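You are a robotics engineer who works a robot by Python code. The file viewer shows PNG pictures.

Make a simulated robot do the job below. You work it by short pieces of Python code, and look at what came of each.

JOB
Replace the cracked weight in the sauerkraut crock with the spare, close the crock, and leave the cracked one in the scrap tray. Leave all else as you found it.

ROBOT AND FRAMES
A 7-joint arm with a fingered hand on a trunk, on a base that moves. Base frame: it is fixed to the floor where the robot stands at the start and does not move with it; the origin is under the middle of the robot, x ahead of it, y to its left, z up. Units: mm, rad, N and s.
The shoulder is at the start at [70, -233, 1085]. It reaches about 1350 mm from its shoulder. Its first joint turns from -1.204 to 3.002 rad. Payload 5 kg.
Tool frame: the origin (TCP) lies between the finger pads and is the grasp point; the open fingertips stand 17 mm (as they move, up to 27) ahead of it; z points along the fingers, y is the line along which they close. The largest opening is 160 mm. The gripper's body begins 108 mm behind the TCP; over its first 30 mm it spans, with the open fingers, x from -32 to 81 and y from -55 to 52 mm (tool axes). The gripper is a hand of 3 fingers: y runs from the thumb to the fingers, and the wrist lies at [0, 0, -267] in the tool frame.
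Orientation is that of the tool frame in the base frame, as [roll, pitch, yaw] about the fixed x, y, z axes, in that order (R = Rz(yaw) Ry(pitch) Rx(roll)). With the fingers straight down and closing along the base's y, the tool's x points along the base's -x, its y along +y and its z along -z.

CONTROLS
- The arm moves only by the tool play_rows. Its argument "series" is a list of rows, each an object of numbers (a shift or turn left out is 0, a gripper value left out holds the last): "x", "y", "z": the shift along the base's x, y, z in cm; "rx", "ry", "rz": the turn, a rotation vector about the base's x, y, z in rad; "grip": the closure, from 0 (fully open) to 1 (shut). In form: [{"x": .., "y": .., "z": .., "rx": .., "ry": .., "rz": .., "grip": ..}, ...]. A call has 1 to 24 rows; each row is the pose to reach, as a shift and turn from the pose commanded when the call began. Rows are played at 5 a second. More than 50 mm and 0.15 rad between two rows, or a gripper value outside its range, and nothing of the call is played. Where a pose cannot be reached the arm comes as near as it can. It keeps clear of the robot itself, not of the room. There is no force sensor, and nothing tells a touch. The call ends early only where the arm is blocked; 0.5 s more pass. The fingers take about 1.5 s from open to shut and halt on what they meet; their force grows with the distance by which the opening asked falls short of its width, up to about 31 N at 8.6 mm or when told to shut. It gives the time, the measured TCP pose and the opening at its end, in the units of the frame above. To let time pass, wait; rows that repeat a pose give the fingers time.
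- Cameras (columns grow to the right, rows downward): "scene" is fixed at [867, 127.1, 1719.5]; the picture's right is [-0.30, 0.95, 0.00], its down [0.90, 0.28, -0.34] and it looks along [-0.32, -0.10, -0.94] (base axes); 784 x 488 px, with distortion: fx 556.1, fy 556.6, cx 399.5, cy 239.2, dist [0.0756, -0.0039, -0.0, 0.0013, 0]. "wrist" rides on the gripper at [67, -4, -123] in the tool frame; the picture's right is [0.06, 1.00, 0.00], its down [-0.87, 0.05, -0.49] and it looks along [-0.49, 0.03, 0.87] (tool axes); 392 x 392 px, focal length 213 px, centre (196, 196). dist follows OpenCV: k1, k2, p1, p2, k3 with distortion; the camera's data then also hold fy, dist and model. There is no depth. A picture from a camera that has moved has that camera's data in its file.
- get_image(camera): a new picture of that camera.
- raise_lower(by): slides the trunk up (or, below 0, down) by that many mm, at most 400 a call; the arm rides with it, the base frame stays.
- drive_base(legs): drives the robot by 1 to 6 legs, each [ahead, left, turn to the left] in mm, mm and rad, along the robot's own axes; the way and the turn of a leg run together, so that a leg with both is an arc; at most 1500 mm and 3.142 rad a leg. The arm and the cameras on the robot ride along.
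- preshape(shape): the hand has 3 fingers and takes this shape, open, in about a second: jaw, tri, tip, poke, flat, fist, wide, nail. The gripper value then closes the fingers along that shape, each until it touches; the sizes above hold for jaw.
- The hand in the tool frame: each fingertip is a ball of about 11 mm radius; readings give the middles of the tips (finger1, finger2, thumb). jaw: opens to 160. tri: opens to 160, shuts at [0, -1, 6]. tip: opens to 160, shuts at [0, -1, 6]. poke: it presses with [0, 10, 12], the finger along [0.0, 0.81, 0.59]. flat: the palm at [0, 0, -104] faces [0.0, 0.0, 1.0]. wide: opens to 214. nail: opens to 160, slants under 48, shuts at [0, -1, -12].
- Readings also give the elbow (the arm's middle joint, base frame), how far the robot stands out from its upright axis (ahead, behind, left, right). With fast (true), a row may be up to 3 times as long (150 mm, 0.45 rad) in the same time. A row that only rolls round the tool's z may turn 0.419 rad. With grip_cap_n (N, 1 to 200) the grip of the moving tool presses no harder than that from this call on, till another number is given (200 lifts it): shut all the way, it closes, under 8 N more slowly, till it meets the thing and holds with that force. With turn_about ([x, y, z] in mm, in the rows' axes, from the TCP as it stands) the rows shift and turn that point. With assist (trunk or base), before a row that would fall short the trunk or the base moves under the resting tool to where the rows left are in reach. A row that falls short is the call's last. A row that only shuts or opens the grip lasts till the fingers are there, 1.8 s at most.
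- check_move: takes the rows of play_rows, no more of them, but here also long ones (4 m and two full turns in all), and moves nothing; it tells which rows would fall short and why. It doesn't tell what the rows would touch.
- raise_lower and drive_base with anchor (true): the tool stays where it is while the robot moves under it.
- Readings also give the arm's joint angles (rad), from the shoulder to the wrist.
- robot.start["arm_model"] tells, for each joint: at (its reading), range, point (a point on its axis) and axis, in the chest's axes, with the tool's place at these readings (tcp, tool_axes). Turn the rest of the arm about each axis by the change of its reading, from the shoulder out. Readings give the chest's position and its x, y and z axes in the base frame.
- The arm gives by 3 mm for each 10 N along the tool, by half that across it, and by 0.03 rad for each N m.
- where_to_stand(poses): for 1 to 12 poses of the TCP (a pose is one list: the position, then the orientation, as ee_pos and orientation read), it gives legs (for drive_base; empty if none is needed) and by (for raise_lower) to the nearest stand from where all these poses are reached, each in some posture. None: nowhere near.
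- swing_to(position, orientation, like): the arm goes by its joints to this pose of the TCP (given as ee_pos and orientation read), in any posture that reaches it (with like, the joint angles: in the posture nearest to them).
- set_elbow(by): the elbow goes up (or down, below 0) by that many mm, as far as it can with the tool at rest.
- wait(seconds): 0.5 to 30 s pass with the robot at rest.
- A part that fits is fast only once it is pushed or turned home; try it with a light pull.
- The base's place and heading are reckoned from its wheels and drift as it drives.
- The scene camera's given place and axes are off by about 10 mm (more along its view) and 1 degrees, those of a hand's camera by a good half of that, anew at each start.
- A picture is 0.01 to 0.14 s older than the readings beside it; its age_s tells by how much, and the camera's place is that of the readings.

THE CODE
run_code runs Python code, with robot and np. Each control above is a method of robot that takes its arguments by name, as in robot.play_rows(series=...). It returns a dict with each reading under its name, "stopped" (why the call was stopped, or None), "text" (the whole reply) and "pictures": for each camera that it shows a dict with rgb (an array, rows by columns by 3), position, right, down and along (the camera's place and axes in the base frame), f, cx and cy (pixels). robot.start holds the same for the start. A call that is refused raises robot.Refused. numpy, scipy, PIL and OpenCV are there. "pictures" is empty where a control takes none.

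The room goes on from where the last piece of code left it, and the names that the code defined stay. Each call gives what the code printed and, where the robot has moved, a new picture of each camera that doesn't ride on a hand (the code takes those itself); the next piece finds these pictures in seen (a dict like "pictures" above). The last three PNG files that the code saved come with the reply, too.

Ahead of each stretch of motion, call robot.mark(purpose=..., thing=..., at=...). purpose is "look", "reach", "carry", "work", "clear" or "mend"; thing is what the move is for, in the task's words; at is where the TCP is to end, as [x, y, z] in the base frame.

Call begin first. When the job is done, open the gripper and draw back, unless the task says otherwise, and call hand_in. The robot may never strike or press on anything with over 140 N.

Request:
begin()

```text
The code runs in /workdir/runs/start0.
time_s: 0.0
ee_pos: [449.0, -174.2, 1098.9]
orientation: [3.14, -0.001, 3.14]
width: 159.5
shape: jaw
fingertips: [[14.4, 89.6, 7.0], [-14.4, 89.6, 7.1], [-0.2, -91.7, 5.2]]
joint angles: [2.519, 0.759, -1.698, 2.356, -1.457, 0.857, 1.602]
elbow: [326.8, -591.2, 1433.4]
trunk travel left (down, up): [-475.0, 465.0]
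robot x, y, heading: [0.3, -1.0, 0.003]
stands out: [504.0, 280.0, 280.0, 683.0]
chest position: [3.1, -5.0, 1084.7]
chest axes: [[1.0, 0.0, -0.0028], [0.0, 1.0, 0.0039], [0.0028, -0.0039, 1.0]]
at 0 s; pictures: scene
```

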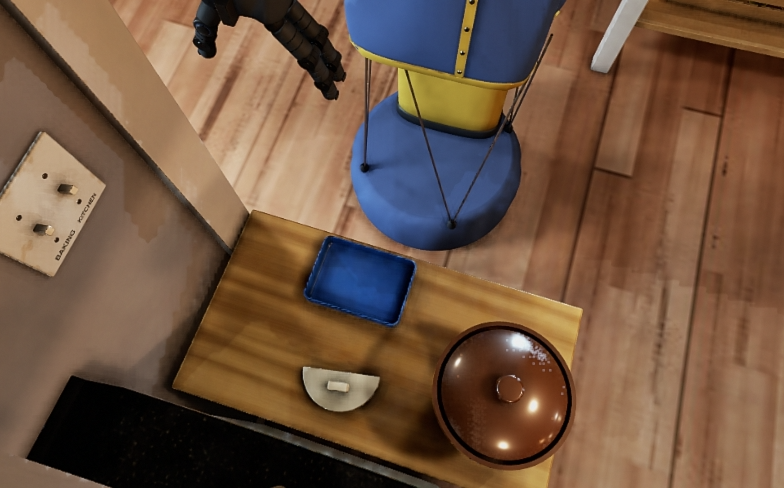

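```python
from PIL import Image
import cv2, json
print({k:(v if k not in('pictures','text') else None) for k,v in robot.start.items()})
s=robot.get_image(camera='scene'); w=robot.get_image(camera='wrist')
print(s['text']); print(w['text'])
for r in (s,w):
    for k,p in r['pictures'].items():
        print(k,{a:b for a,b in p.items() if a!='rgb'})
S=s['pictures']['scene']; W=w['pictures']['wrist']
Image.fromarray(S['rgb']).resize((1568,976),Image.LANCZOS).save('s.png')
Image.fromarray(W['rgb']).resize((980,980),Image.LANCZOS).save('w.png')
```

```text
{'stopped': None, 'text': None, 'time_s': 0.0, 'ee_pos': [449.0, -174.2, 1098.9], 'orientation': [3.14, -0.001, 3.14], 'width': 159.5, 'shape': 'jaw', 'fingertips': [[14.4, 89.6, 7.0], [-14.4, 89.6, 7.1], [-0.2, -91.7, 5.2]], 'joint angles': [2.519, 0.759, -1.698, 2.356, -1.457, 0.857, 1.602], 'elbow': [326.8, -591.2, 1433.4], 'trunk travel left (down, up)': [-475.0, 465.0], 'robot x, y, heading': [0.3, -1.0, 0.003], 'stands out': [504.0, 280.0, 280.0, 683.0], 'chest position': [3.1, -5.0, 1084.7], 'chest axes': [[1.0, 0.0, -0.0028], [0.0, 1.0, 0.0039], [0.0028, -0.0039, 1.0]], 'pictures': None, 'arm_model': {'at': [2.51938, 0.75957, -1.69838, 2.35672, -1.45718, 0.85643, 1.60134], 'range': [[-1.15192, 2.96706], [-0.40143, 2.56563], [-2.56563, 2.56563], [0.03491, 2.51327], [-1.46608, 1.46608], [-2.00713, 2.00713], [-3.00197, 3.00197]], 'point': [[66.9, -141.0, 1.3], [66.9, -229.0, 1.6], [137.8, -344.6, 101.6], [322.2, -587.2, 352.8], [370.3, -164.1, 347.1], [441.7, -162.4, 285.7], [442.0, -162.7, 230.7]], 'axis': [[0.0, -1.0, 0.0039], [0.8142, -0.0023, -0.5805], [0.421, -0.6863, 0.5931], [-0.7567, 0.0949, 0.6468], [0.6514, 0.0252, 0.7583], [-0.0305, 0.9995, -0.007], [0.0046, -0.0069, -1.0]], 'slides': [False, False, False,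 False, False, False, False], 'tcp': [443.0, -164.2, 18.9], 'tool_axes': [[-1.0, 0.0, -0.0046], [0.0, 1.0, -0.0069], [0.0046, -0.0069, -1.0]]}}
taken
taken
scene {'position': array([ 867. ,  127.1, 1719.5]), 'right': array([-0.3012,  0.9536,  0.    ]), 'down': array([ 0.8979,  0.2836, -0.3367]), 'along': array([-0.3211, -0.1014, -0.9416]), 'f': 556.1, 'cx': 399.5, 'cy': 239.2, 'fy': 556.6, 'dist': array([ 0.0756, -0.0039, -0.    ,  0.0013,  0.    ]), 'model': 'radial', 'age_s': 0.039}
wrist {'position': array([ 382.2, -177.1, 1222.8]), 'right': array([-6.160e-02,  9.981e-01,  8.000e-04]), 'down': array([0.87  , 0.0533, 0.4902]), 'along': array([ 0.4893,  0.0309, -0.8716]), 'f': 212.6, 'cx': 196.0, 'cy': 196.0, 'age_s': 0.022}
at 0 s; pictures: s.png, w.png
```

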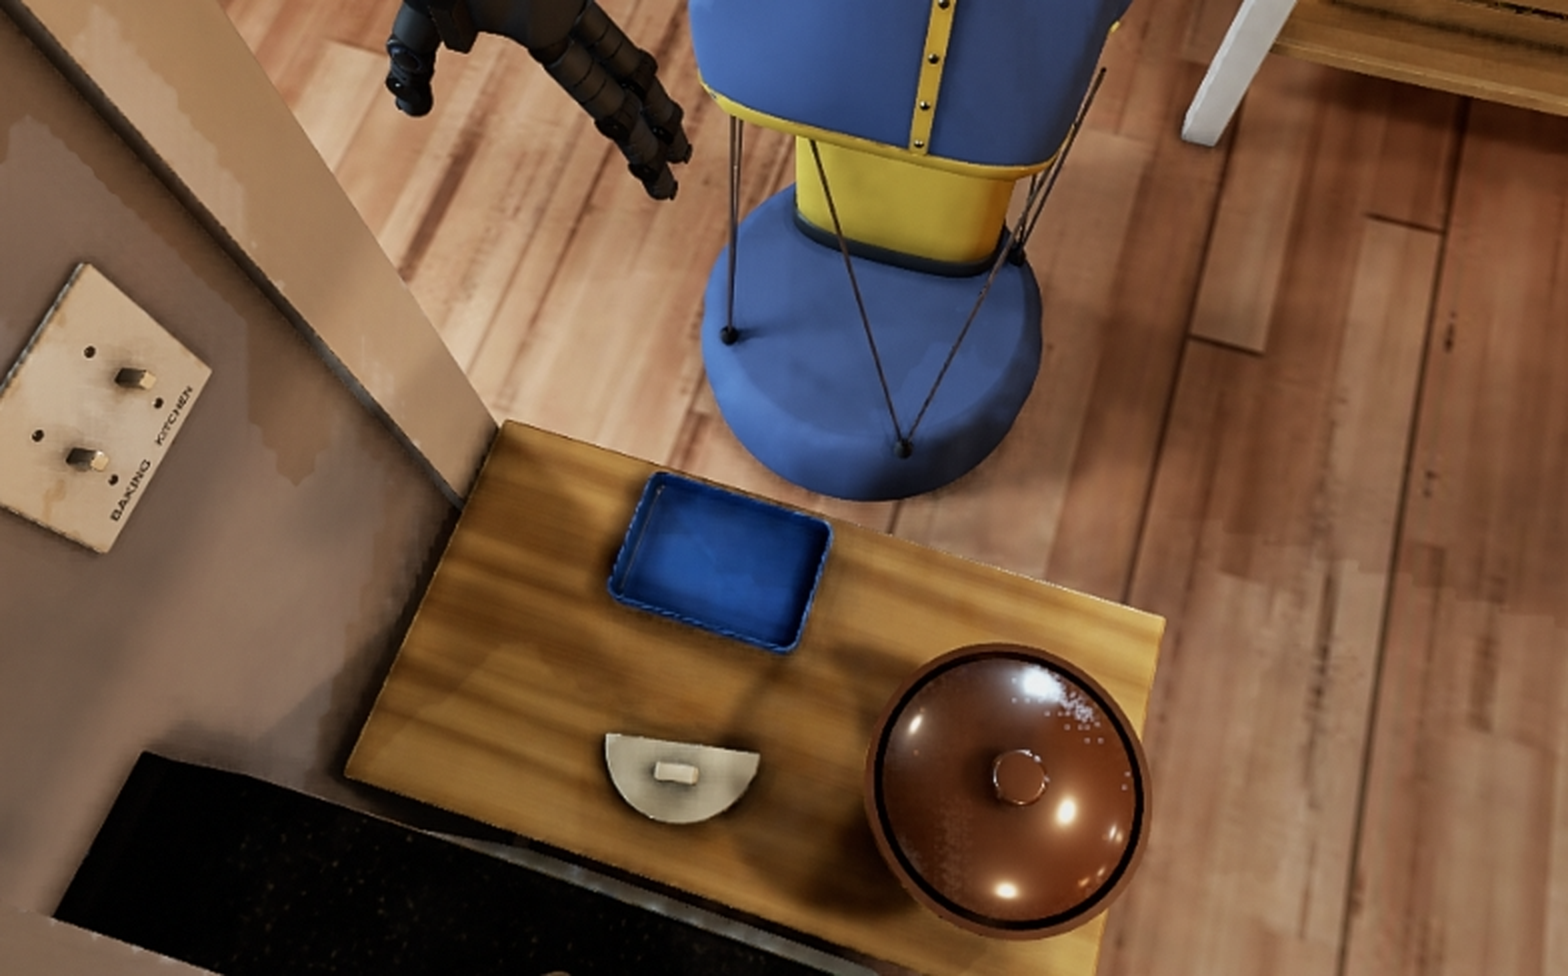

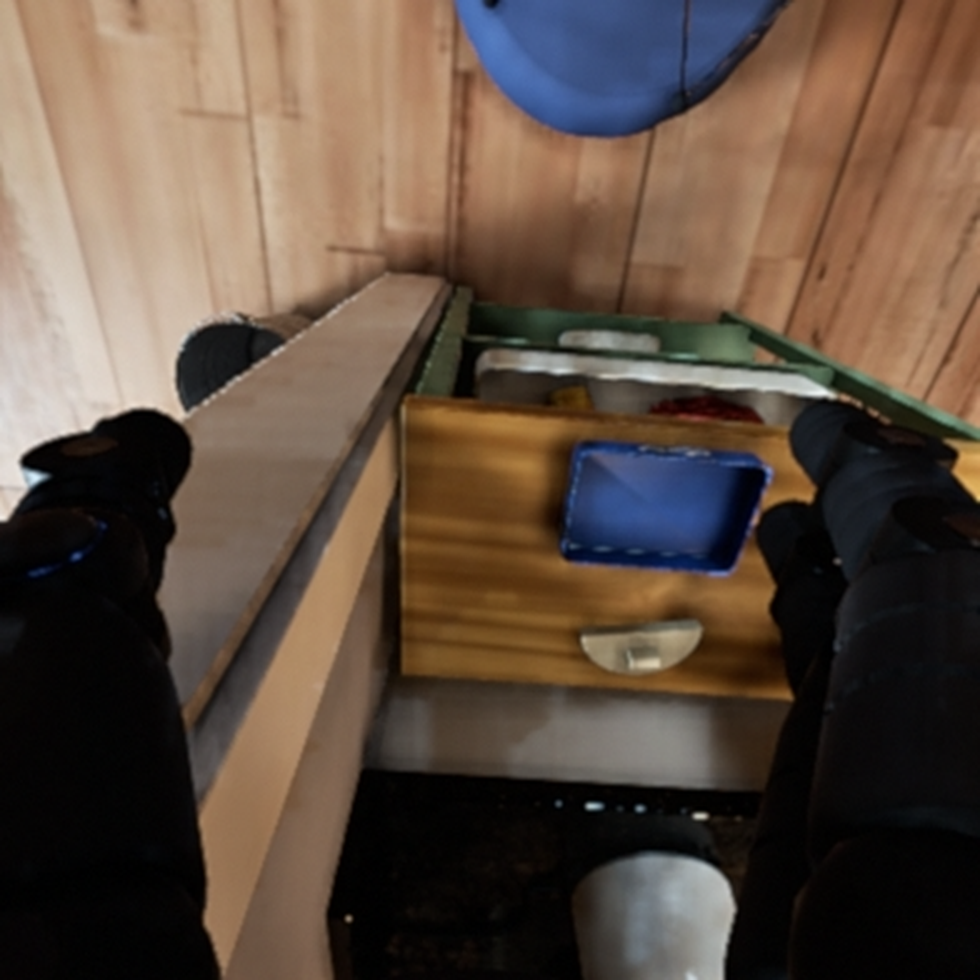

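```python
from scipy.spatial.transform import Rotation as Rot
np.set_printoptions(precision=1,suppress=True,linewidth=160)
def ray(P,u,v):
    f=P['f'];fy=P.get('fy',f)
    if 'dist' in P and P['dist'] is not None:
        K=np.array([[f,0,P['cx']],[0,fy,P['cy']],[0,0,1.]])
        x,y=cv2.undistortPoints(np.array([[[u,v]]],float),K,np.array(P['dist'],float))[0,0]
    else: x,y=(u-P['cx'])/f,(v-P['cy'])/fy
    d=np.array(P['along'])+x*np.array(P['right'])+y*np.array(P['down'])
    return np.array(P['position'],float),d/np.linalg.norm(d)
def onz(P,u,v,z):
    o,d=ray(P,u,v);return o+d*(z-o[2])/d[2]
def proj(P,X):
    X=np.atleast_2d(X).astype(float)-P['position']
    c=np.stack([X@P['right'],X@P['down'],X@P['along']],1)
    f=P['f'];fy=P.get('fy',f)
    K=np.array([[f,0,P['cx']],[0,fy,P['cy']],[0,0,1.]])
    D=np.array(P['dist'],float) if 'dist' in P else np.zeros(5)
    return cv2.projectPoints(c,np.zeros(3),np.zeros(3),K,D)[0][:,0]
def tri(*obs):
    A=np.zeros((3,3));b=np.zeros(3);R=[]
    for P,u,v in obs:
        o,d=ray(P,u,v);M=np.eye(3)-np.outer(d,d);A+=M;b+=M@o;R.append((o,M))
    X=np.linalg.solve(A,b)
    return X,[round(float(np.linalg.norm(M@(X-o))),1) for o,M in R]
def crop(P,box,sc,name,gam=1.0):
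    a=P['rgb'].astype(float)/255
    im=Image.fromarray((a**gam*255).astype(np.uint8)).crop(box)
    im.resize((int(im.width*sc),int(im.height*sc)),Image.BICUBIC).save(name)
S0,W0=S,W
def sp(u,v): return (S0,u/2-.25,v/2-.25)
def wp(u,v): return (W0,u/2.5-.3,v/2.5-.3)
for n,a,b in [('table near right',(505,420),(405,395)),('table far right',(345,775),(402,675)),('spare L',(606,733),(581,630)),('spare R',(760,754),(702,620)),('spare handle',(676,772),(643,661)),('tray c1',(655,472),(575,443)),('tray c2',(834,522),(772,458)),('tray c3',(795,655),(730,575)),('tray c4',(607,596),(560,558)),('counter',(147,752),(362,768))]:
    print(n,*tri(sp(*a),wp(*b)))
crop(S0,(420,300,600,488),5,'c1.png',0.8)
crop(S0,(280,220,430,430),5,'c2.png',0.8)
crop(W0,(200,150,330,290),7,'c3.png',0.8)
```

```text
table near right [ 558.2 -255.1  739.1] [8.0, 8.0]
table far right [ 899.5 -252.5  769.4] [0.4, 0.4]
spare L [804.8 -54.3 781.7] [5.2, 5.2]
spare R [781.1  73.7 784. ] [7.6, 7.6]
spare handle [818.7  13.2 809.2] [3.6, 3.6]
tray c1 [577.7 -93.8 784. ] [5.9, 5.9]
tray c2 [576.1  75.2 801.3] [9.2, 9.2]
tray c3 [700.3  75.6 805.4] [5.1, 5.1]
tray c4 [699.  -92.4 792.9] [5.1, 5.1]
counter [ 914.1 -303.6  898.7] [30.1, 30.1]
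at 0 s; pictures: c1.png, c2.png, c3.png
```

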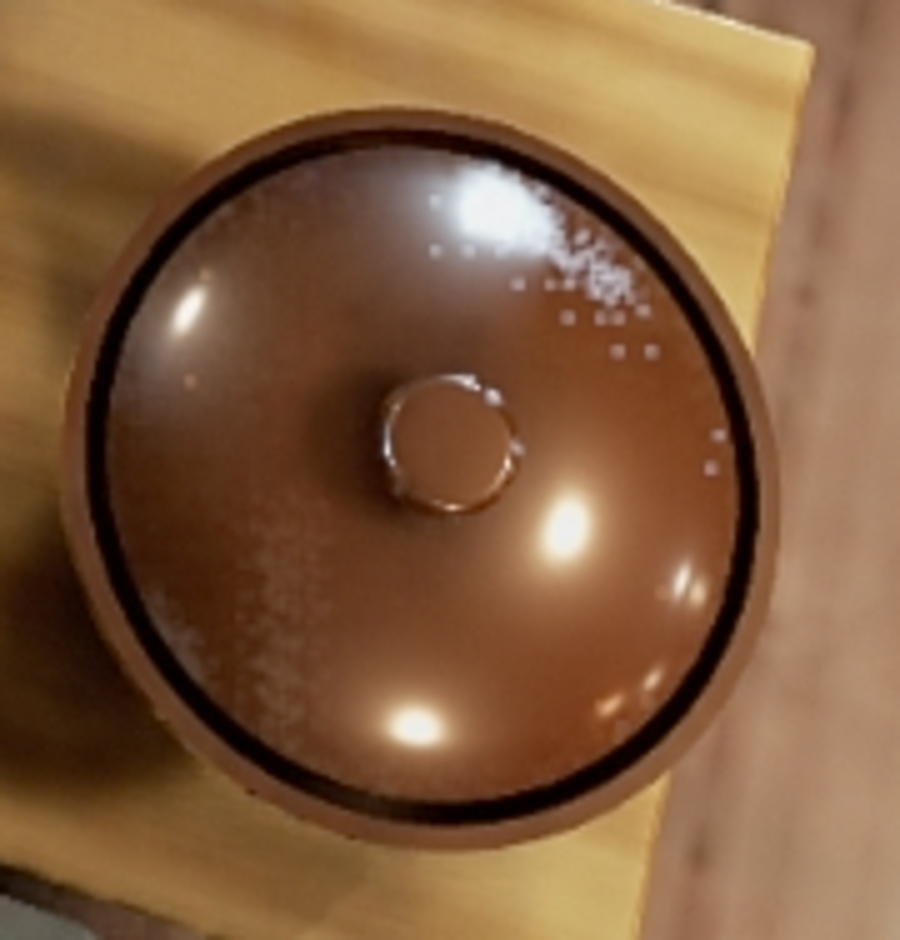

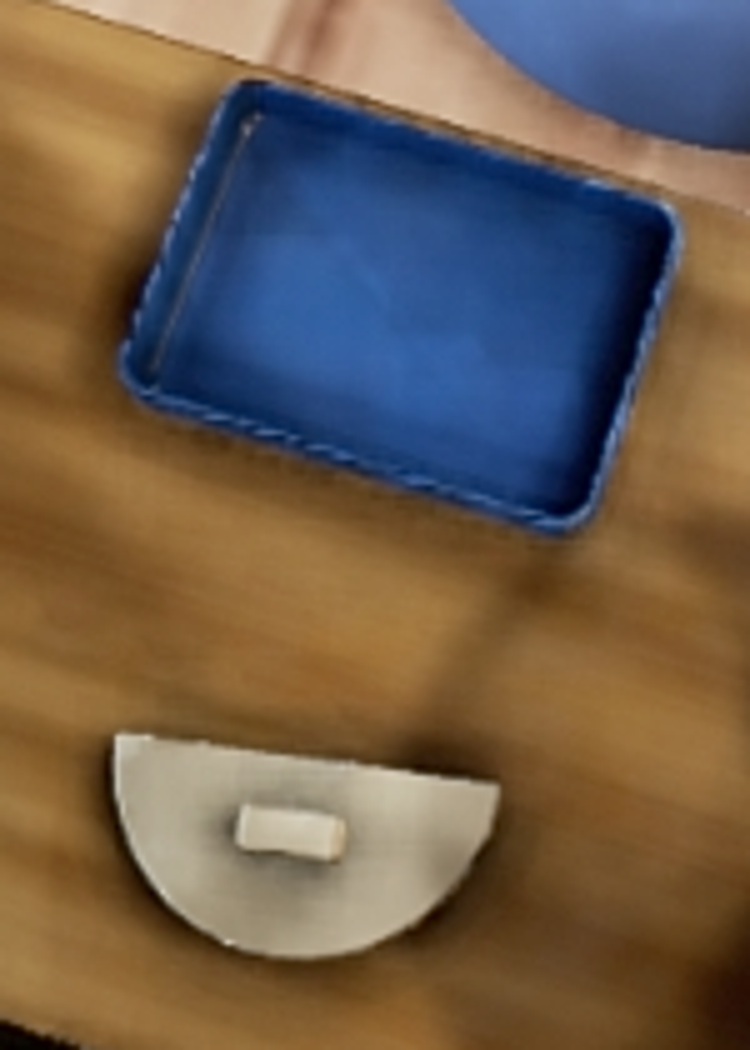

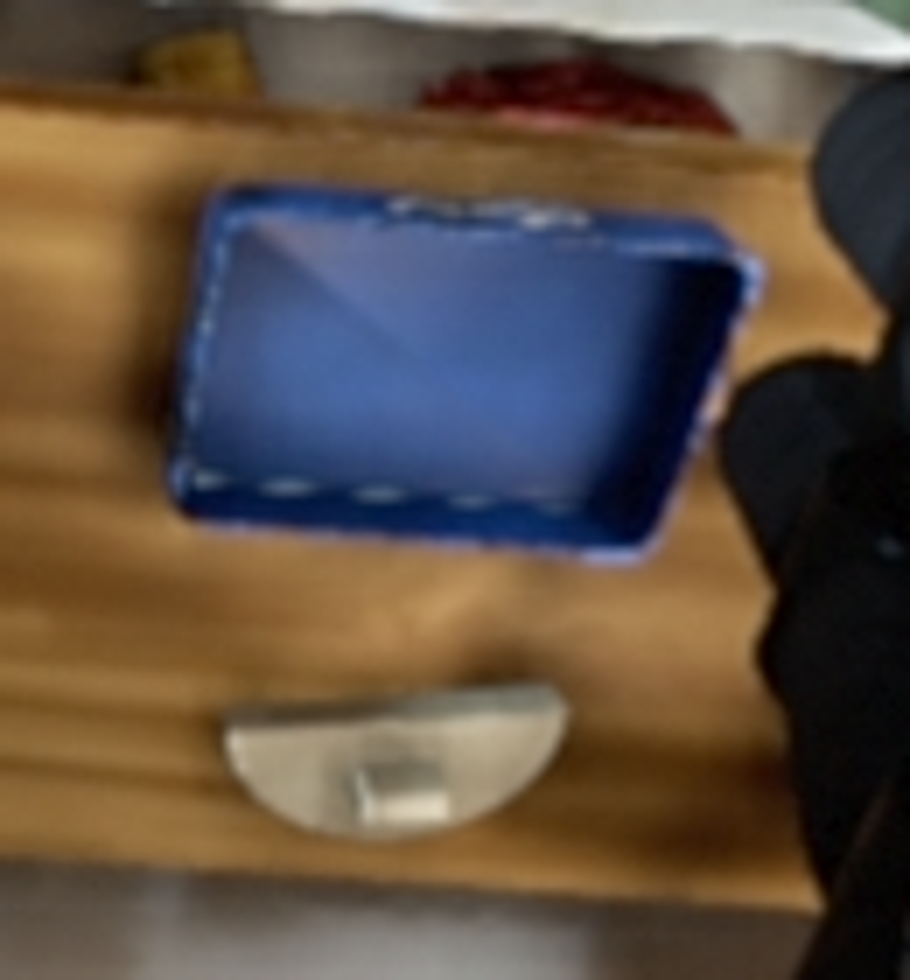

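```python
for z in (750,765,780):
    print(z,[onz(*sp(*p),z) for p in [(505,420),(345,775),(1166,618),(1095,975)]])
print('bench leg',onz(S0,600,70,0),onz(S0,784,50,200))
print('base',[onz(S0,*p,100) for p in [(352,160),(521,160),(435,249)]])
print('wall foot',onz(*wp(388,273),0),onz(*wp(447,277),0),onz(*wp(470,290),0),onz(*wp(725,312),0), 'bin',onz(*wp(230,360),300))
for z in (880,920,960,1000):
    a=onz(S0,420+62/5,300+470/5,z);b=onz(S0,420+780/5,300+500/5,z);c=onz(S0,420+400/5,300+106/5,z);d=onz(S0,420+450/5,300+850/5,z)
    print(z,(a+b)/2,(c+d)/2,np.linalg.norm(a-b),np.linalg.norm(c-d),'knob',onz(S0,420+451/5-.5,300+443/5-.5,z+50))
# wall edges as planes through the camera
for z in (765,1000,1200,1400):
    print(z,[onz(*sp(*p),z) for p in [(218,0),(0,30),(85,262),(210,372),(105,552)]])
AM=robot.start['arm_model']
def fk(q,cp,ca):
    pts=[np.array(p,float) for p in AM['point']]+[np.array(AM['tcp'],float)]
    ax=[np.array(a,float)/np.linalg.norm(a) for a in AM['axis']]
    T=np.array(AM['tool_axes'],float).T
    for i in range(7):
        R=Rot.from_rotvec(ax[i]*(q[i]-AM['at'][i])).as_matrix()
        for j in range(i+1,8): pts[j]=pts[i]+R@(pts[j]-pts[i])
        for j in range(i+1,7): ax[j]=R@ax[j]
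        T=R@T
    C=np.array(ca,float).T
    return np.array([np.array(cp)+C@p for p in pts]),C@T
print(fk(robot.start['joint angles'],robot.start['chest position'],robot.start['chest axes']))
crop(W0,(0,0,392,392),2.5,'w.png',0.55)
```

```text
750 [array([ 563.7, -258.8,  750. ]), array([ 900.1, -259.8,  750. ]), array([563.1, 368.3, 750. ]), array([860.6, 368.1, 750. ])]
765 [array([ 568.4, -252.8,  765. ]), array([ 899.6, -253.8,  765. ]), array([567.8, 364.6, 765. ]), array([860.7, 364.3, 765. ])]
780 [array([ 573.1, -246.9,  780. ]), array([ 899.1, -247.8,  780. ]), array([572.5, 360.9, 780. ]), array([860.8, 360.6, 780. ])]
bench leg [-556.5  437.2    0. ] [-619.6  927.8  200. ]
base [array([ 100.6, -277. ,  100. ]), array([-63.4, 245.9, 100. ]), array([312.3,  66.3, 100. ])]
wall foot [ 547.3 -386.7    0. ] [ 547.5 -260.3    0. ] [ 570.9 -209.7    0. ] [582.3 357.4   0. ] bin [ 666.2 -615.8  300. ]
880 [765.7 252.8 880. ] [758.6 252.5 880. ] 205.51917296771686 205.33470452392828 knob [758.2 250.4 930. ]
920 [770.5 246.8 920. ] [763.8 246.5 920. ] 195.7267168406071 195.55103784023908 knob [763.7 244.2 970. ]
960 [775.4 240.8 960. ] [768.9 240.5 960. ] 185.93426071349722 185.7673711565498 knob [ 769.2  237.9 1010. ]
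1000 [ 780.2  234.8 1000. ] [ 774.1  234.5 1000. ] 176.14180458638745 175.98370447286052 knob [ 774.7  231.7 1050. ]
765 [array([ 220.1, -711.8,  765. ]), array([ 325.6, -894.2,  765. ]), array([ 537.6, -688.8,  765. ]), array([ 605.8, -527.7,  765. ]), array([ 787.5, -530.9,  765. ])]
1000 [array([ 379.3, -505.3, 1000. ]), array([ 458.9, -642.8, 1000. ]), array([ 618.7, -487.9, 1000. ]), array([ 670.1, -366.5, 1000. ]), array([ 807.1, -368.9, 1000. ])]
1200 [array([ 514.9, -329.5, 1200. ]), array([ 572.3, -428.8, 1200. ]), array([ 687.7, -317. , 1200. ]), array([ 724.8, -229.3, 1200. ]), array([ 823.7, -231. , 1200. ])]
1400 [array([ 650.5, -153.7, 1400. ]), array([ 685.8, -214.8, 1400. ]), array([ 756.8, -146. , 1400. ]), array([ 779.6,  -92.1, 1400. ]), array([ 840.4,  -93.2, 1400. ])]
(array([[  70. , -146. , 1085.3],
       [  70. , -234. , 1085.2],
       [ 141.3, -349.9, 1184.6],
       [ 326.5, -593.3, 1434.4],
       [ 374.6, -170.2, 1430.3],
       [ 445.8, -168.2, 1368.7],
       [ 445.9, -168.3, 1313.7],
       [ 446.2, -168.9, 1101.9]]), array([[-1.,  0.,  0.],
       [ 0.,  1., -0.],
       [-0., -0., -1.]]))
at 0 s; pictures: w.png
```

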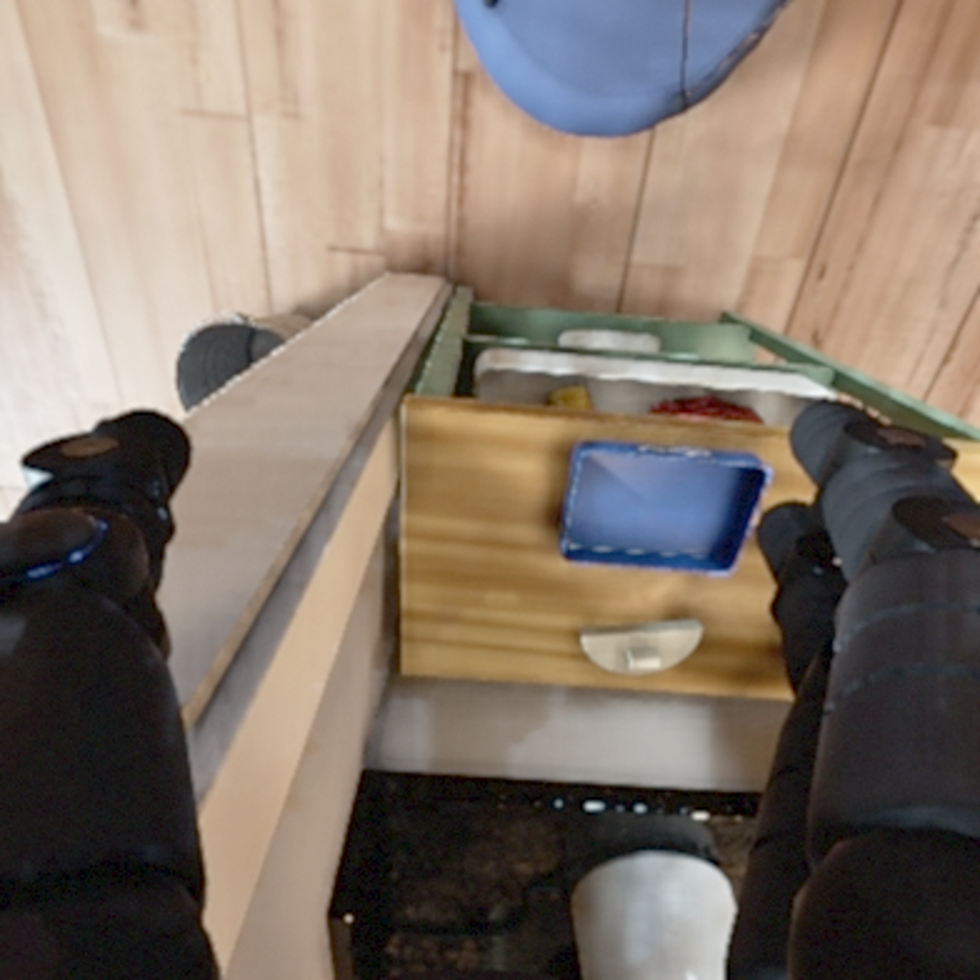

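```python
r=robot.check_move(series=[dict(x=32,y=41,z=0),dict(x=36,y=18,z=-28)])
print(r)
from scipy.optimize import least_squares
RG=np.array(AM['range'])
def Rdown(yaw): # yaw 0: tool x=-X, y=+Y
    return Rot.from_euler('z',yaw,degrees=True).as_matrix()@np.diag([-1.,1,-1])
def wall_clear(pts):
    d=1e9
    for a,b in ((1,3),(3,4),(4,5),(5,7)):
        for t in np.linspace(0,1,20):
            p=pts[a]*(1-t)+pts[b]*t
            dx=max(547-p[0],0);dy=max(p[1]+260,-387-p[1],0)
            d=min(d,np.hypot(dx,dy))
    return d
def ik(pos,R,base,q0,wq=3.):
    bx,by,bh,bz=base
    ca=Rot.from_euler('z',bh).as_matrix().T;cp=[bx,by,1085+bz]
    def f(q):
        p,T=fk(q,cp,ca)
        return np.r_[p[7]-pos,300*Rot.from_matrix(T@R.T).as_rotvec(),wq*(q-q0)]
    s=least_squares(f,np.clip(q0,RG[:,0]+.011,RG[:,1]-.011),bounds=(RG[:,0]+.01,RG[:,1]-.01))
    p,T=fk(s.x,cp,ca)
    return s.x,p,np.linalg.norm(s.fun[:6])
q0=np.array(robot.start['joint angles'])
for base in [(0,300,0,0),(0,400,0,0),(0,500,0,0),(50,450,-0.3,0)]:
    print(base)
    for n,pos,yaw in [('knob',(768,243,1000),0),('lidspot',(805,-155,830),0),('lidspot',(805,-155,830),-80),('in',(768,243,880),0),('tray',(638,-10,800),90),('tray',(638,-10,800),-90),('spare',(818,13,800),100),('spare',(818,13,800),-80),('counter',(1030,243,980),0)]:
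        q,p,e=ik(np.array(pos),Rdown(yaw),base,q0)
        print('  ',n,yaw,np.round(q,2).tolist(),'elbow',p[3],'err %.1f clear %.0f'%(e,wall_clear(p)))
```

```text
{'stopped': None, 'text': 'every row is in reach\nfingertips at the last pose, as now bent (base frame): [[793.0, 98.0, 813.0], [823.0, 98.0, 813.0], [808.0, -84.0, 815.0]]', 'every row is in reach': '', 'fingertips at the last pose, as now bent (base frame)': [[793.0, 98.0, 813.0], [823.0, 98.0, 813.0], [808.0, -84.0, 815.0]], 'pictures': {}}
(0, 300, 0, 0)
   knob 0 [2.23, 0.37, -2.01, 1.67, -1.34, 0.59, 1.23] elbow [ 498.7  -99.3 1405. ] err 0.0 clear 168
   lidspot 0 [2.14, 0.83, -2.3, 1.59, -1.28, 0.37, 0.68] elbow [ 417.6 -322.1 1284.9] err 0.1 clear 9
   lidspot -80 [2.06, 0.86, -2.15, 1.58, -1.37, 0.31, 2.05] elbow [ 419.1 -334.8 1254. ] err 0.0 clear 0
   in 0 [2.09, 0.39, -2.03, 1.74, -1.25, 0.44, 1.31] elbow [ 536.2 -110.7 1338.7] err 0.0 clear 150
   tray 90 [2.14, 0.89, -2.18, 2.12, -1.26, 0.23, -0.41] elbow [ 395.6 -344.7 1276.3] err 0.1 clear 81
   tray -90 [2.05, 0.92, -2.04, 2.11, -1.35, 0.2, 2.71] elbow [ 399.  -356.2 1241.6] err 0.1 clear 75
   spare 100 [2.18, 0.55, -2.46, 1.69, -0.98, 0.45, -0.71] elbow [ 485.5 -201.3 1346.3] err 0.1 clear 85
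   spare -80 [1.97, 0.68, -2.06, 1.64, -1.31, 0.29, 2.32] elbow [ 494.7 -256.6 1249.3] err 0.0 clear 39
   counter 0 [2.01, -0.11, -2.56, 0.59, -1.37, 1.08, 0.59] elbow [ 583.3  156.1 1293.7] err 2.6 clear 405
(0, 400, 0, 0)
   knob 0 [2.26, 0.51, -2.05, 1.71, -1.38, 0.57, 1.11] elbow [ 469.2  -73.3 1395.3] err 0.0 clear 202
   lidspot 0 [2.17, 0.88, -2.38, 1.48, -1.28, 0.4, 0.5] elbow [ 391.3 -246.3 1280.1] err 0.1 clear 60
   lidspot -80 [2.09, 0.93, -2.22, 1.46, -1.39, 0.33, 1.86] elbow [ 391.3 -260.1 1247.1] err 0.0 clear 49
   in 0 [2.11, 0.54, -2.07, 1.78, -1.27, 0.41, 1.19] elbow [ 502.8  -87.4 1331.7] err 0.0 clear 178
   tray 90 [2.19, 1.04, -2.24, 2.06, -1.32, 0.22, -0.63] elbow [ 332.6 -296.8 1252. ] err 0.1 clear 129
   tray -90 [2.1, 1.07, -2.1, 2.05, -1.4, 0.19, 2.5] elbow [ 334.2 -305.4 1222.3] err 0.0 clear 123
   spare 100 [2.22, 0.64, -2.55, 1.65, -0.98, 0.47, -0.85] elbow [ 454.  -145.9 1344.6] err 0.1 clear 145
   spare -80 [2.0, 0.79, -2.12, 1.6, -1.33, 0.29, 2.16] elbow [ 456.  -203.9 1244.2] err 0.0 clear 98
   counter 0 [2.05, 0.02, -2.56, 0.71, -1.31, 1.03, 0.58] elbow [ 579.7  180.4 1318.4] err 0.7 clear 440
(0, 500, 0, 0)
   knob 0 [2.28, 0.64, -2.11, 1.71, -1.42, 0.54, 0.96] elbow [ 434.6  -35.9 1382.2] err 0.0 clear 251
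   lidspot 0 [2.2, 0.9, -2.5, 1.33, -1.26, 0.46, 0.32] elbow [ 379.4 -155.2 1280.4] err 0.1 clear 105
   lidspot -80 [2.1, 0.96, -2.29, 1.3, -1.39, 0.36, 1.66] elbow [ 377.2 -172.1 1242. ] err 0.0 clear 105
   in 0 [2.14, 0.67, -2.12, 1.79, -1.31, 0.4, 1.04] elbow [ 462.8  -52.7 1321.8] err 0.0 clear 224
   tray 90 [2.24, 1.16, -2.29, 1.96, -1.39, 0.2, -0.85] elbow [ 277.5 -232.3 1224.9] err 0.1 clear 175
   tray -90 [2.14, 1.19, -2.15, 1.95, -1.46, 0.18, 2.28] elbow [ 278.2 -238.1 1200.6] err 0.0 clear 171
   spare 100 [2.21, 0.75, -2.56, 1.56, -1.06, 0.46, -1.05] elbow [ 425.5  -95.7 1318.5] err 0.1 clear 197
   spare -80 [2.02, 0.87, -2.18, 1.51, -1.34, 0.3, 1.98] elbow [ 422.6 -138.1 1238.1] err 0.0 clear 163
   counter 0 [2.04, 0.12, -2.56, 0.7, -1.36, 0.99, 0.44] elbow [ 579.8  223.9 1313.5] err 0.7 clear 484
(50, 450, -0.3, 0)
   knob 0 [2.24, 0.28, -2.0, 1.67, -1.28, 0.62, 1.05] elbow [ 430.   -31.8 1418.8] err 0.0 clear 256
   lidspot 0 [2.09, 0.56, -2.38, 1.39, -1.14, 0.53, 0.47] elbow [ 384.3 -178.7 1310.8] err 0.1 clear 105
   lidspot -80 [2.0, 0.61, -2.17, 1.35, -1.31, 0.41, 1.78] elbow [ 381.4 -203.3 1266.7] err 0.0 clear 89
   in 0 [2.1, 0.29, -2.02, 1.74, -1.2, 0.46, 1.12] elbow [ 467.6  -51.7 1351.2] err 0.0 clear 223
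   tray 90 [2.16, 0.73, -2.25, 1.99, -1.15, 0.29, -0.7] elbow [ 303.6 -235.5 1311.9] err 0.1 clear 169
   tray -90 [2.01, 0.79, -2.04, 1.98, -1.32, 0.23, 2.41] elbow [ 302.7 -261.1 1253. ] err 0.0 clear 156
   spare 100 [2.18, 0.33, -2.54, 1.58, -0.82, 0.57, -0.86] elbow [ 437.6  -76.9 1370.4] err 0.1 clear 209
   spare -80 [1.94, 0.5, -2.06, 1.51, -1.28, 0.35, 2.08] elbow [ 434.1 -159.3 1256.6] err 0.0 clear 143
   counter 0 [2.04, -0.26, -2.56, 0.63, -1.26, 1.15, 0.54] elbow [ 566.3  224.  1301.6] err 2.9 clear 483
at 0 s; pictures: scene
```

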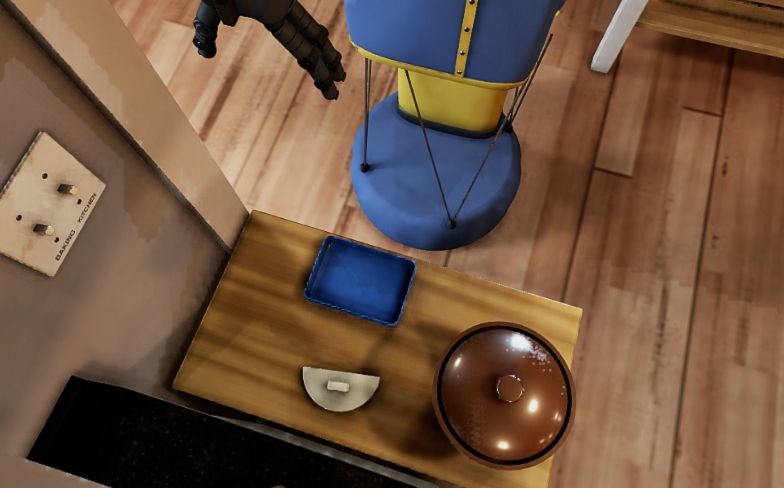

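```python
def show(r):
    global last
    last=r
    for k in ('stopped','time_s','ee_pos','orientation','width','fingertips','joint angles','elbow','robot x, y, heading','chest position'):
        if k in r: print(k,r[k])
def pics():
    return robot.get_image(camera='scene')['pictures']['scene'],robot.get_image(camera='wrist')['pictures']['wrist']
robot.mark(purpose='reach',thing='crock lid',at=[495,250,1099])
r=robot.drive_base(legs=[[39,516,-0.2]]);show(r)
S1,W1=pics()
crop(W1,(0,0,392,392),2.5,'w.png',0.75)
```

```text
stopped None
time_s 3.1
ee_pos [494.4, 259.1, 1097.4]
orientation [3.137, -0.002, 2.939]
width 159.6
fingertips [[15.4, 89.7, 5.8], [-14.3, 89.7, 5.9], [-0.2, -91.7, 5.2]]
joint angles [2.519, 0.763, -1.698, 2.358, -1.457, 0.857, 1.599]
elbow [286.1, -125.0, 1434.2]
robot x, y, heading [90.1, 521.0, -0.2]
chest position [91.9, 515.2, 1084.6]
at 3 s; pictures: scene, w.png
```

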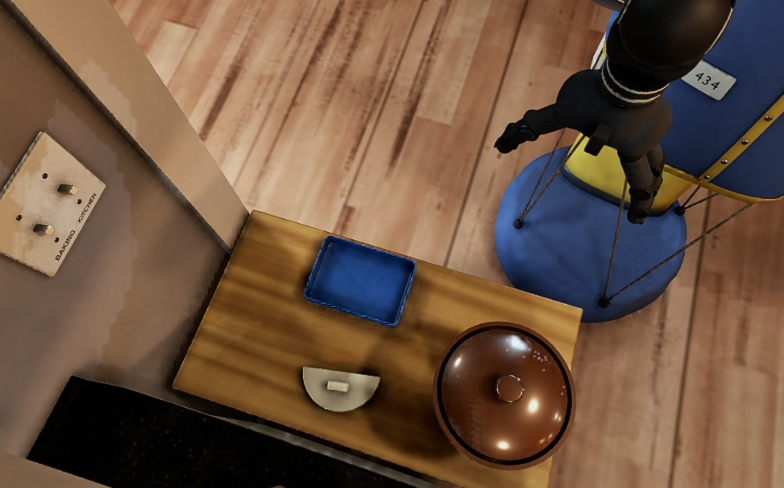

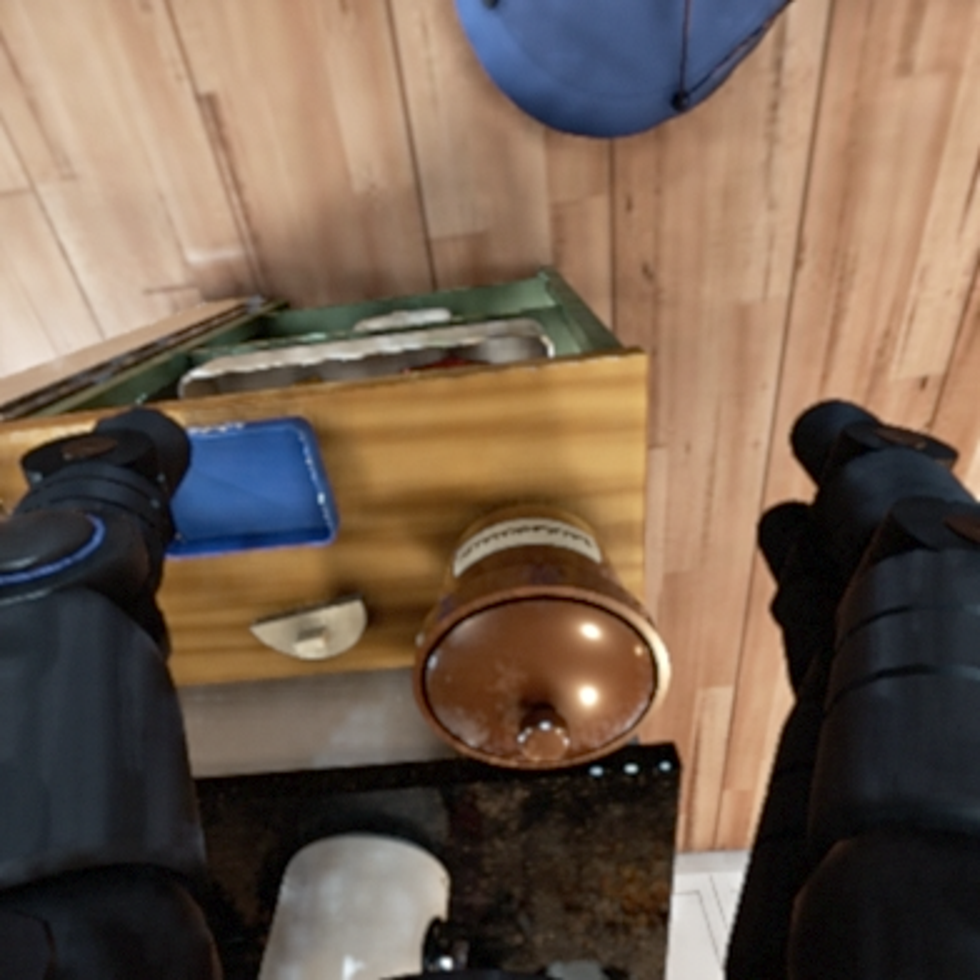

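```python
from PIL import ImageDraw
def zoom(P,box,sc,name,gam=0.8,pts=None,step=10):
    a=P['rgb'].astype(float)/255
    im=Image.fromarray((a**gam*255).astype(np.uint8)).crop(box)
    im=im.resize((int(im.width*sc),int(im.height*sc)),Image.BICUBIC)
    d=ImageDraw.Draw(im)
    for u in range((box[0]//step+1)*step,box[2],step):
        x=(u+.5-box[0])*sc;d.line([x,0,x,8],fill='cyan');d.text((x+2,8),str(u),fill='cyan')
    for v in range((box[1]//step+1)*step,box[3],step):
        y=(v+.5-box[1])*sc;d.line([0,y,8,y],fill='cyan');d.text((10,y-5),str(v),fill='cyan')
    if pts is not None:
        for u,v in proj(P,pts):
            x=(u+.5-box[0])*sc;y=(v+.5-box[1])*sc;d.ellipse([x-1.5,y-1.5,x+1.5,y+1.5],fill='lime')
    im.save(name)
zoom(W1,(150,190,290,320),7,'a.png')
zoom(W1,(60,120,280,290),5,'b.png')
zoom(S1,(480,110,680,330),5,'c.png')
print(W1['position'],W1['along'])
print('knob',tri((S1,509.7,388.1),(W1,217.2,296)))
print('table NL',tri((S1,582.5,308.7),(W1,258.3,140.5)))
print('handle',tri((S1,338,386),(W1,124.5,257),(W0,257,264)))
print('handle',tri((W1,124.5,257),(W0,257,264)))
```

```text
[ 428.1  267.5 1221.9] [ 0.5 -0.1 -0.9]
knob (array([766.1, 250.7, 981.4]), [8.3, 8.3])
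table NL (array([566.3, 375.3, 763.2]), [10.4, 10.4])
handle (array([820.9,  16.1, 804.5]), [6.2, 4.3, 2.3])
handle (array([822.9,  19.5, 802.4]), [0.3, 0.3])
at 3 s; pictures: a.png, b.png, c.png
```

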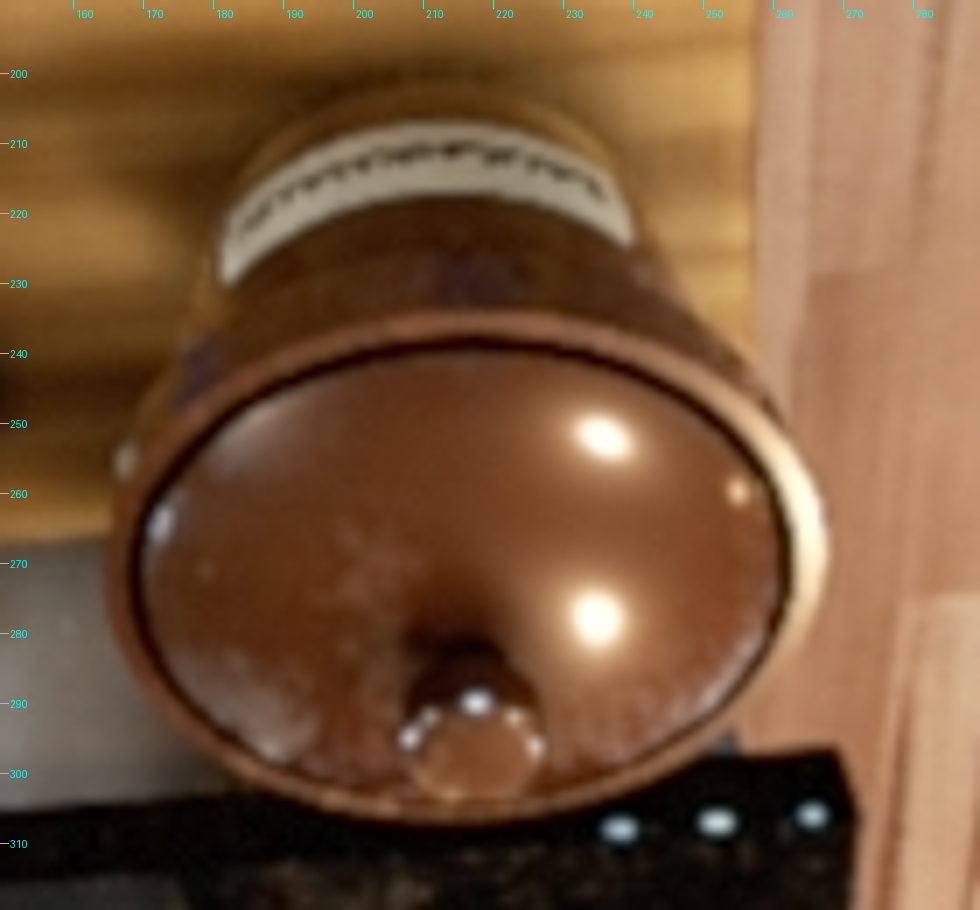

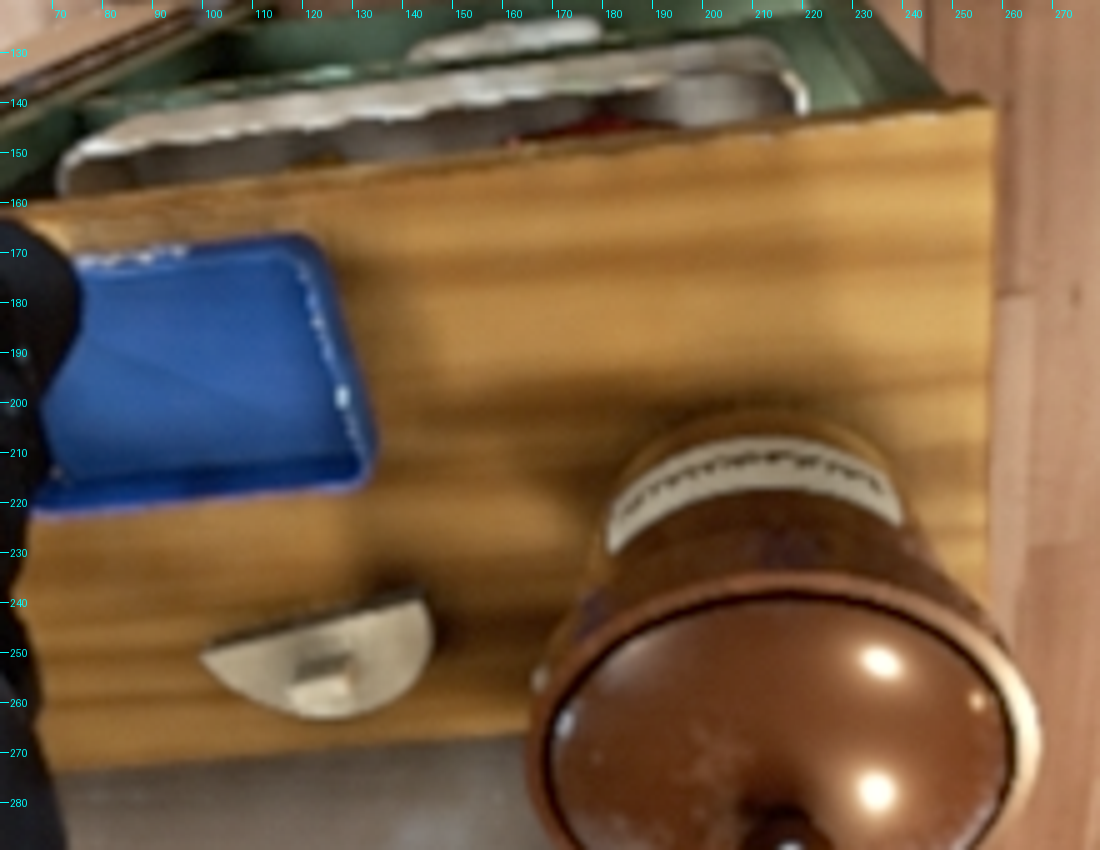

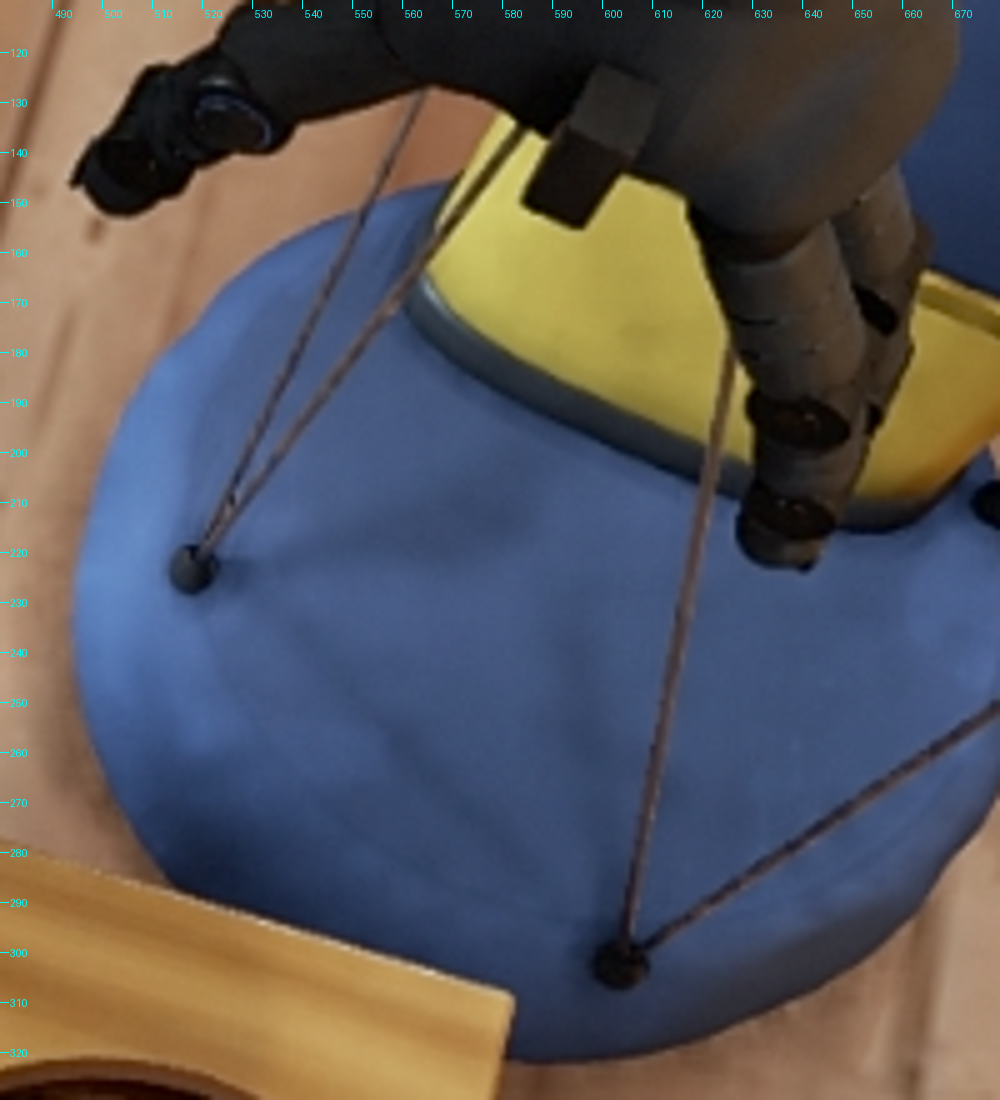

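```python
def pose(r): return np.array(r['ee_pos'],float),Rot.from_euler('xyz',r['orientation']).as_matrix()
def tips(r):
    p,R=pose(r);return np.array([p+R@np.array(t) for t in r['fingertips']])
r0=robot.start;r1=last
print(proj(S0,tips(r0)),proj(S1,tips(r1)),proj(W1,tips(r1)))
zoom(S0,(180,0,360,110),6,'a.png',0.5,tips(r0))
zoom(W1,(0,140,392,280),3,'b.png',0.45,tips(r1))
zoom(S1,(480,110,680,240),6,'c.png',0.5,tips(r1))
```

```text
[[346.1  62.2]
 [338.9  79.8]
 [215.3  34.6]] [[666.8 191.8]
 [657.7 211.7]
 [523.7 138.8]] [[332.4 174.8]
 [317.  211.8]
 [ 60.4 180.5]]
at 3 s; pictures: a.png, b.png, c.png
```

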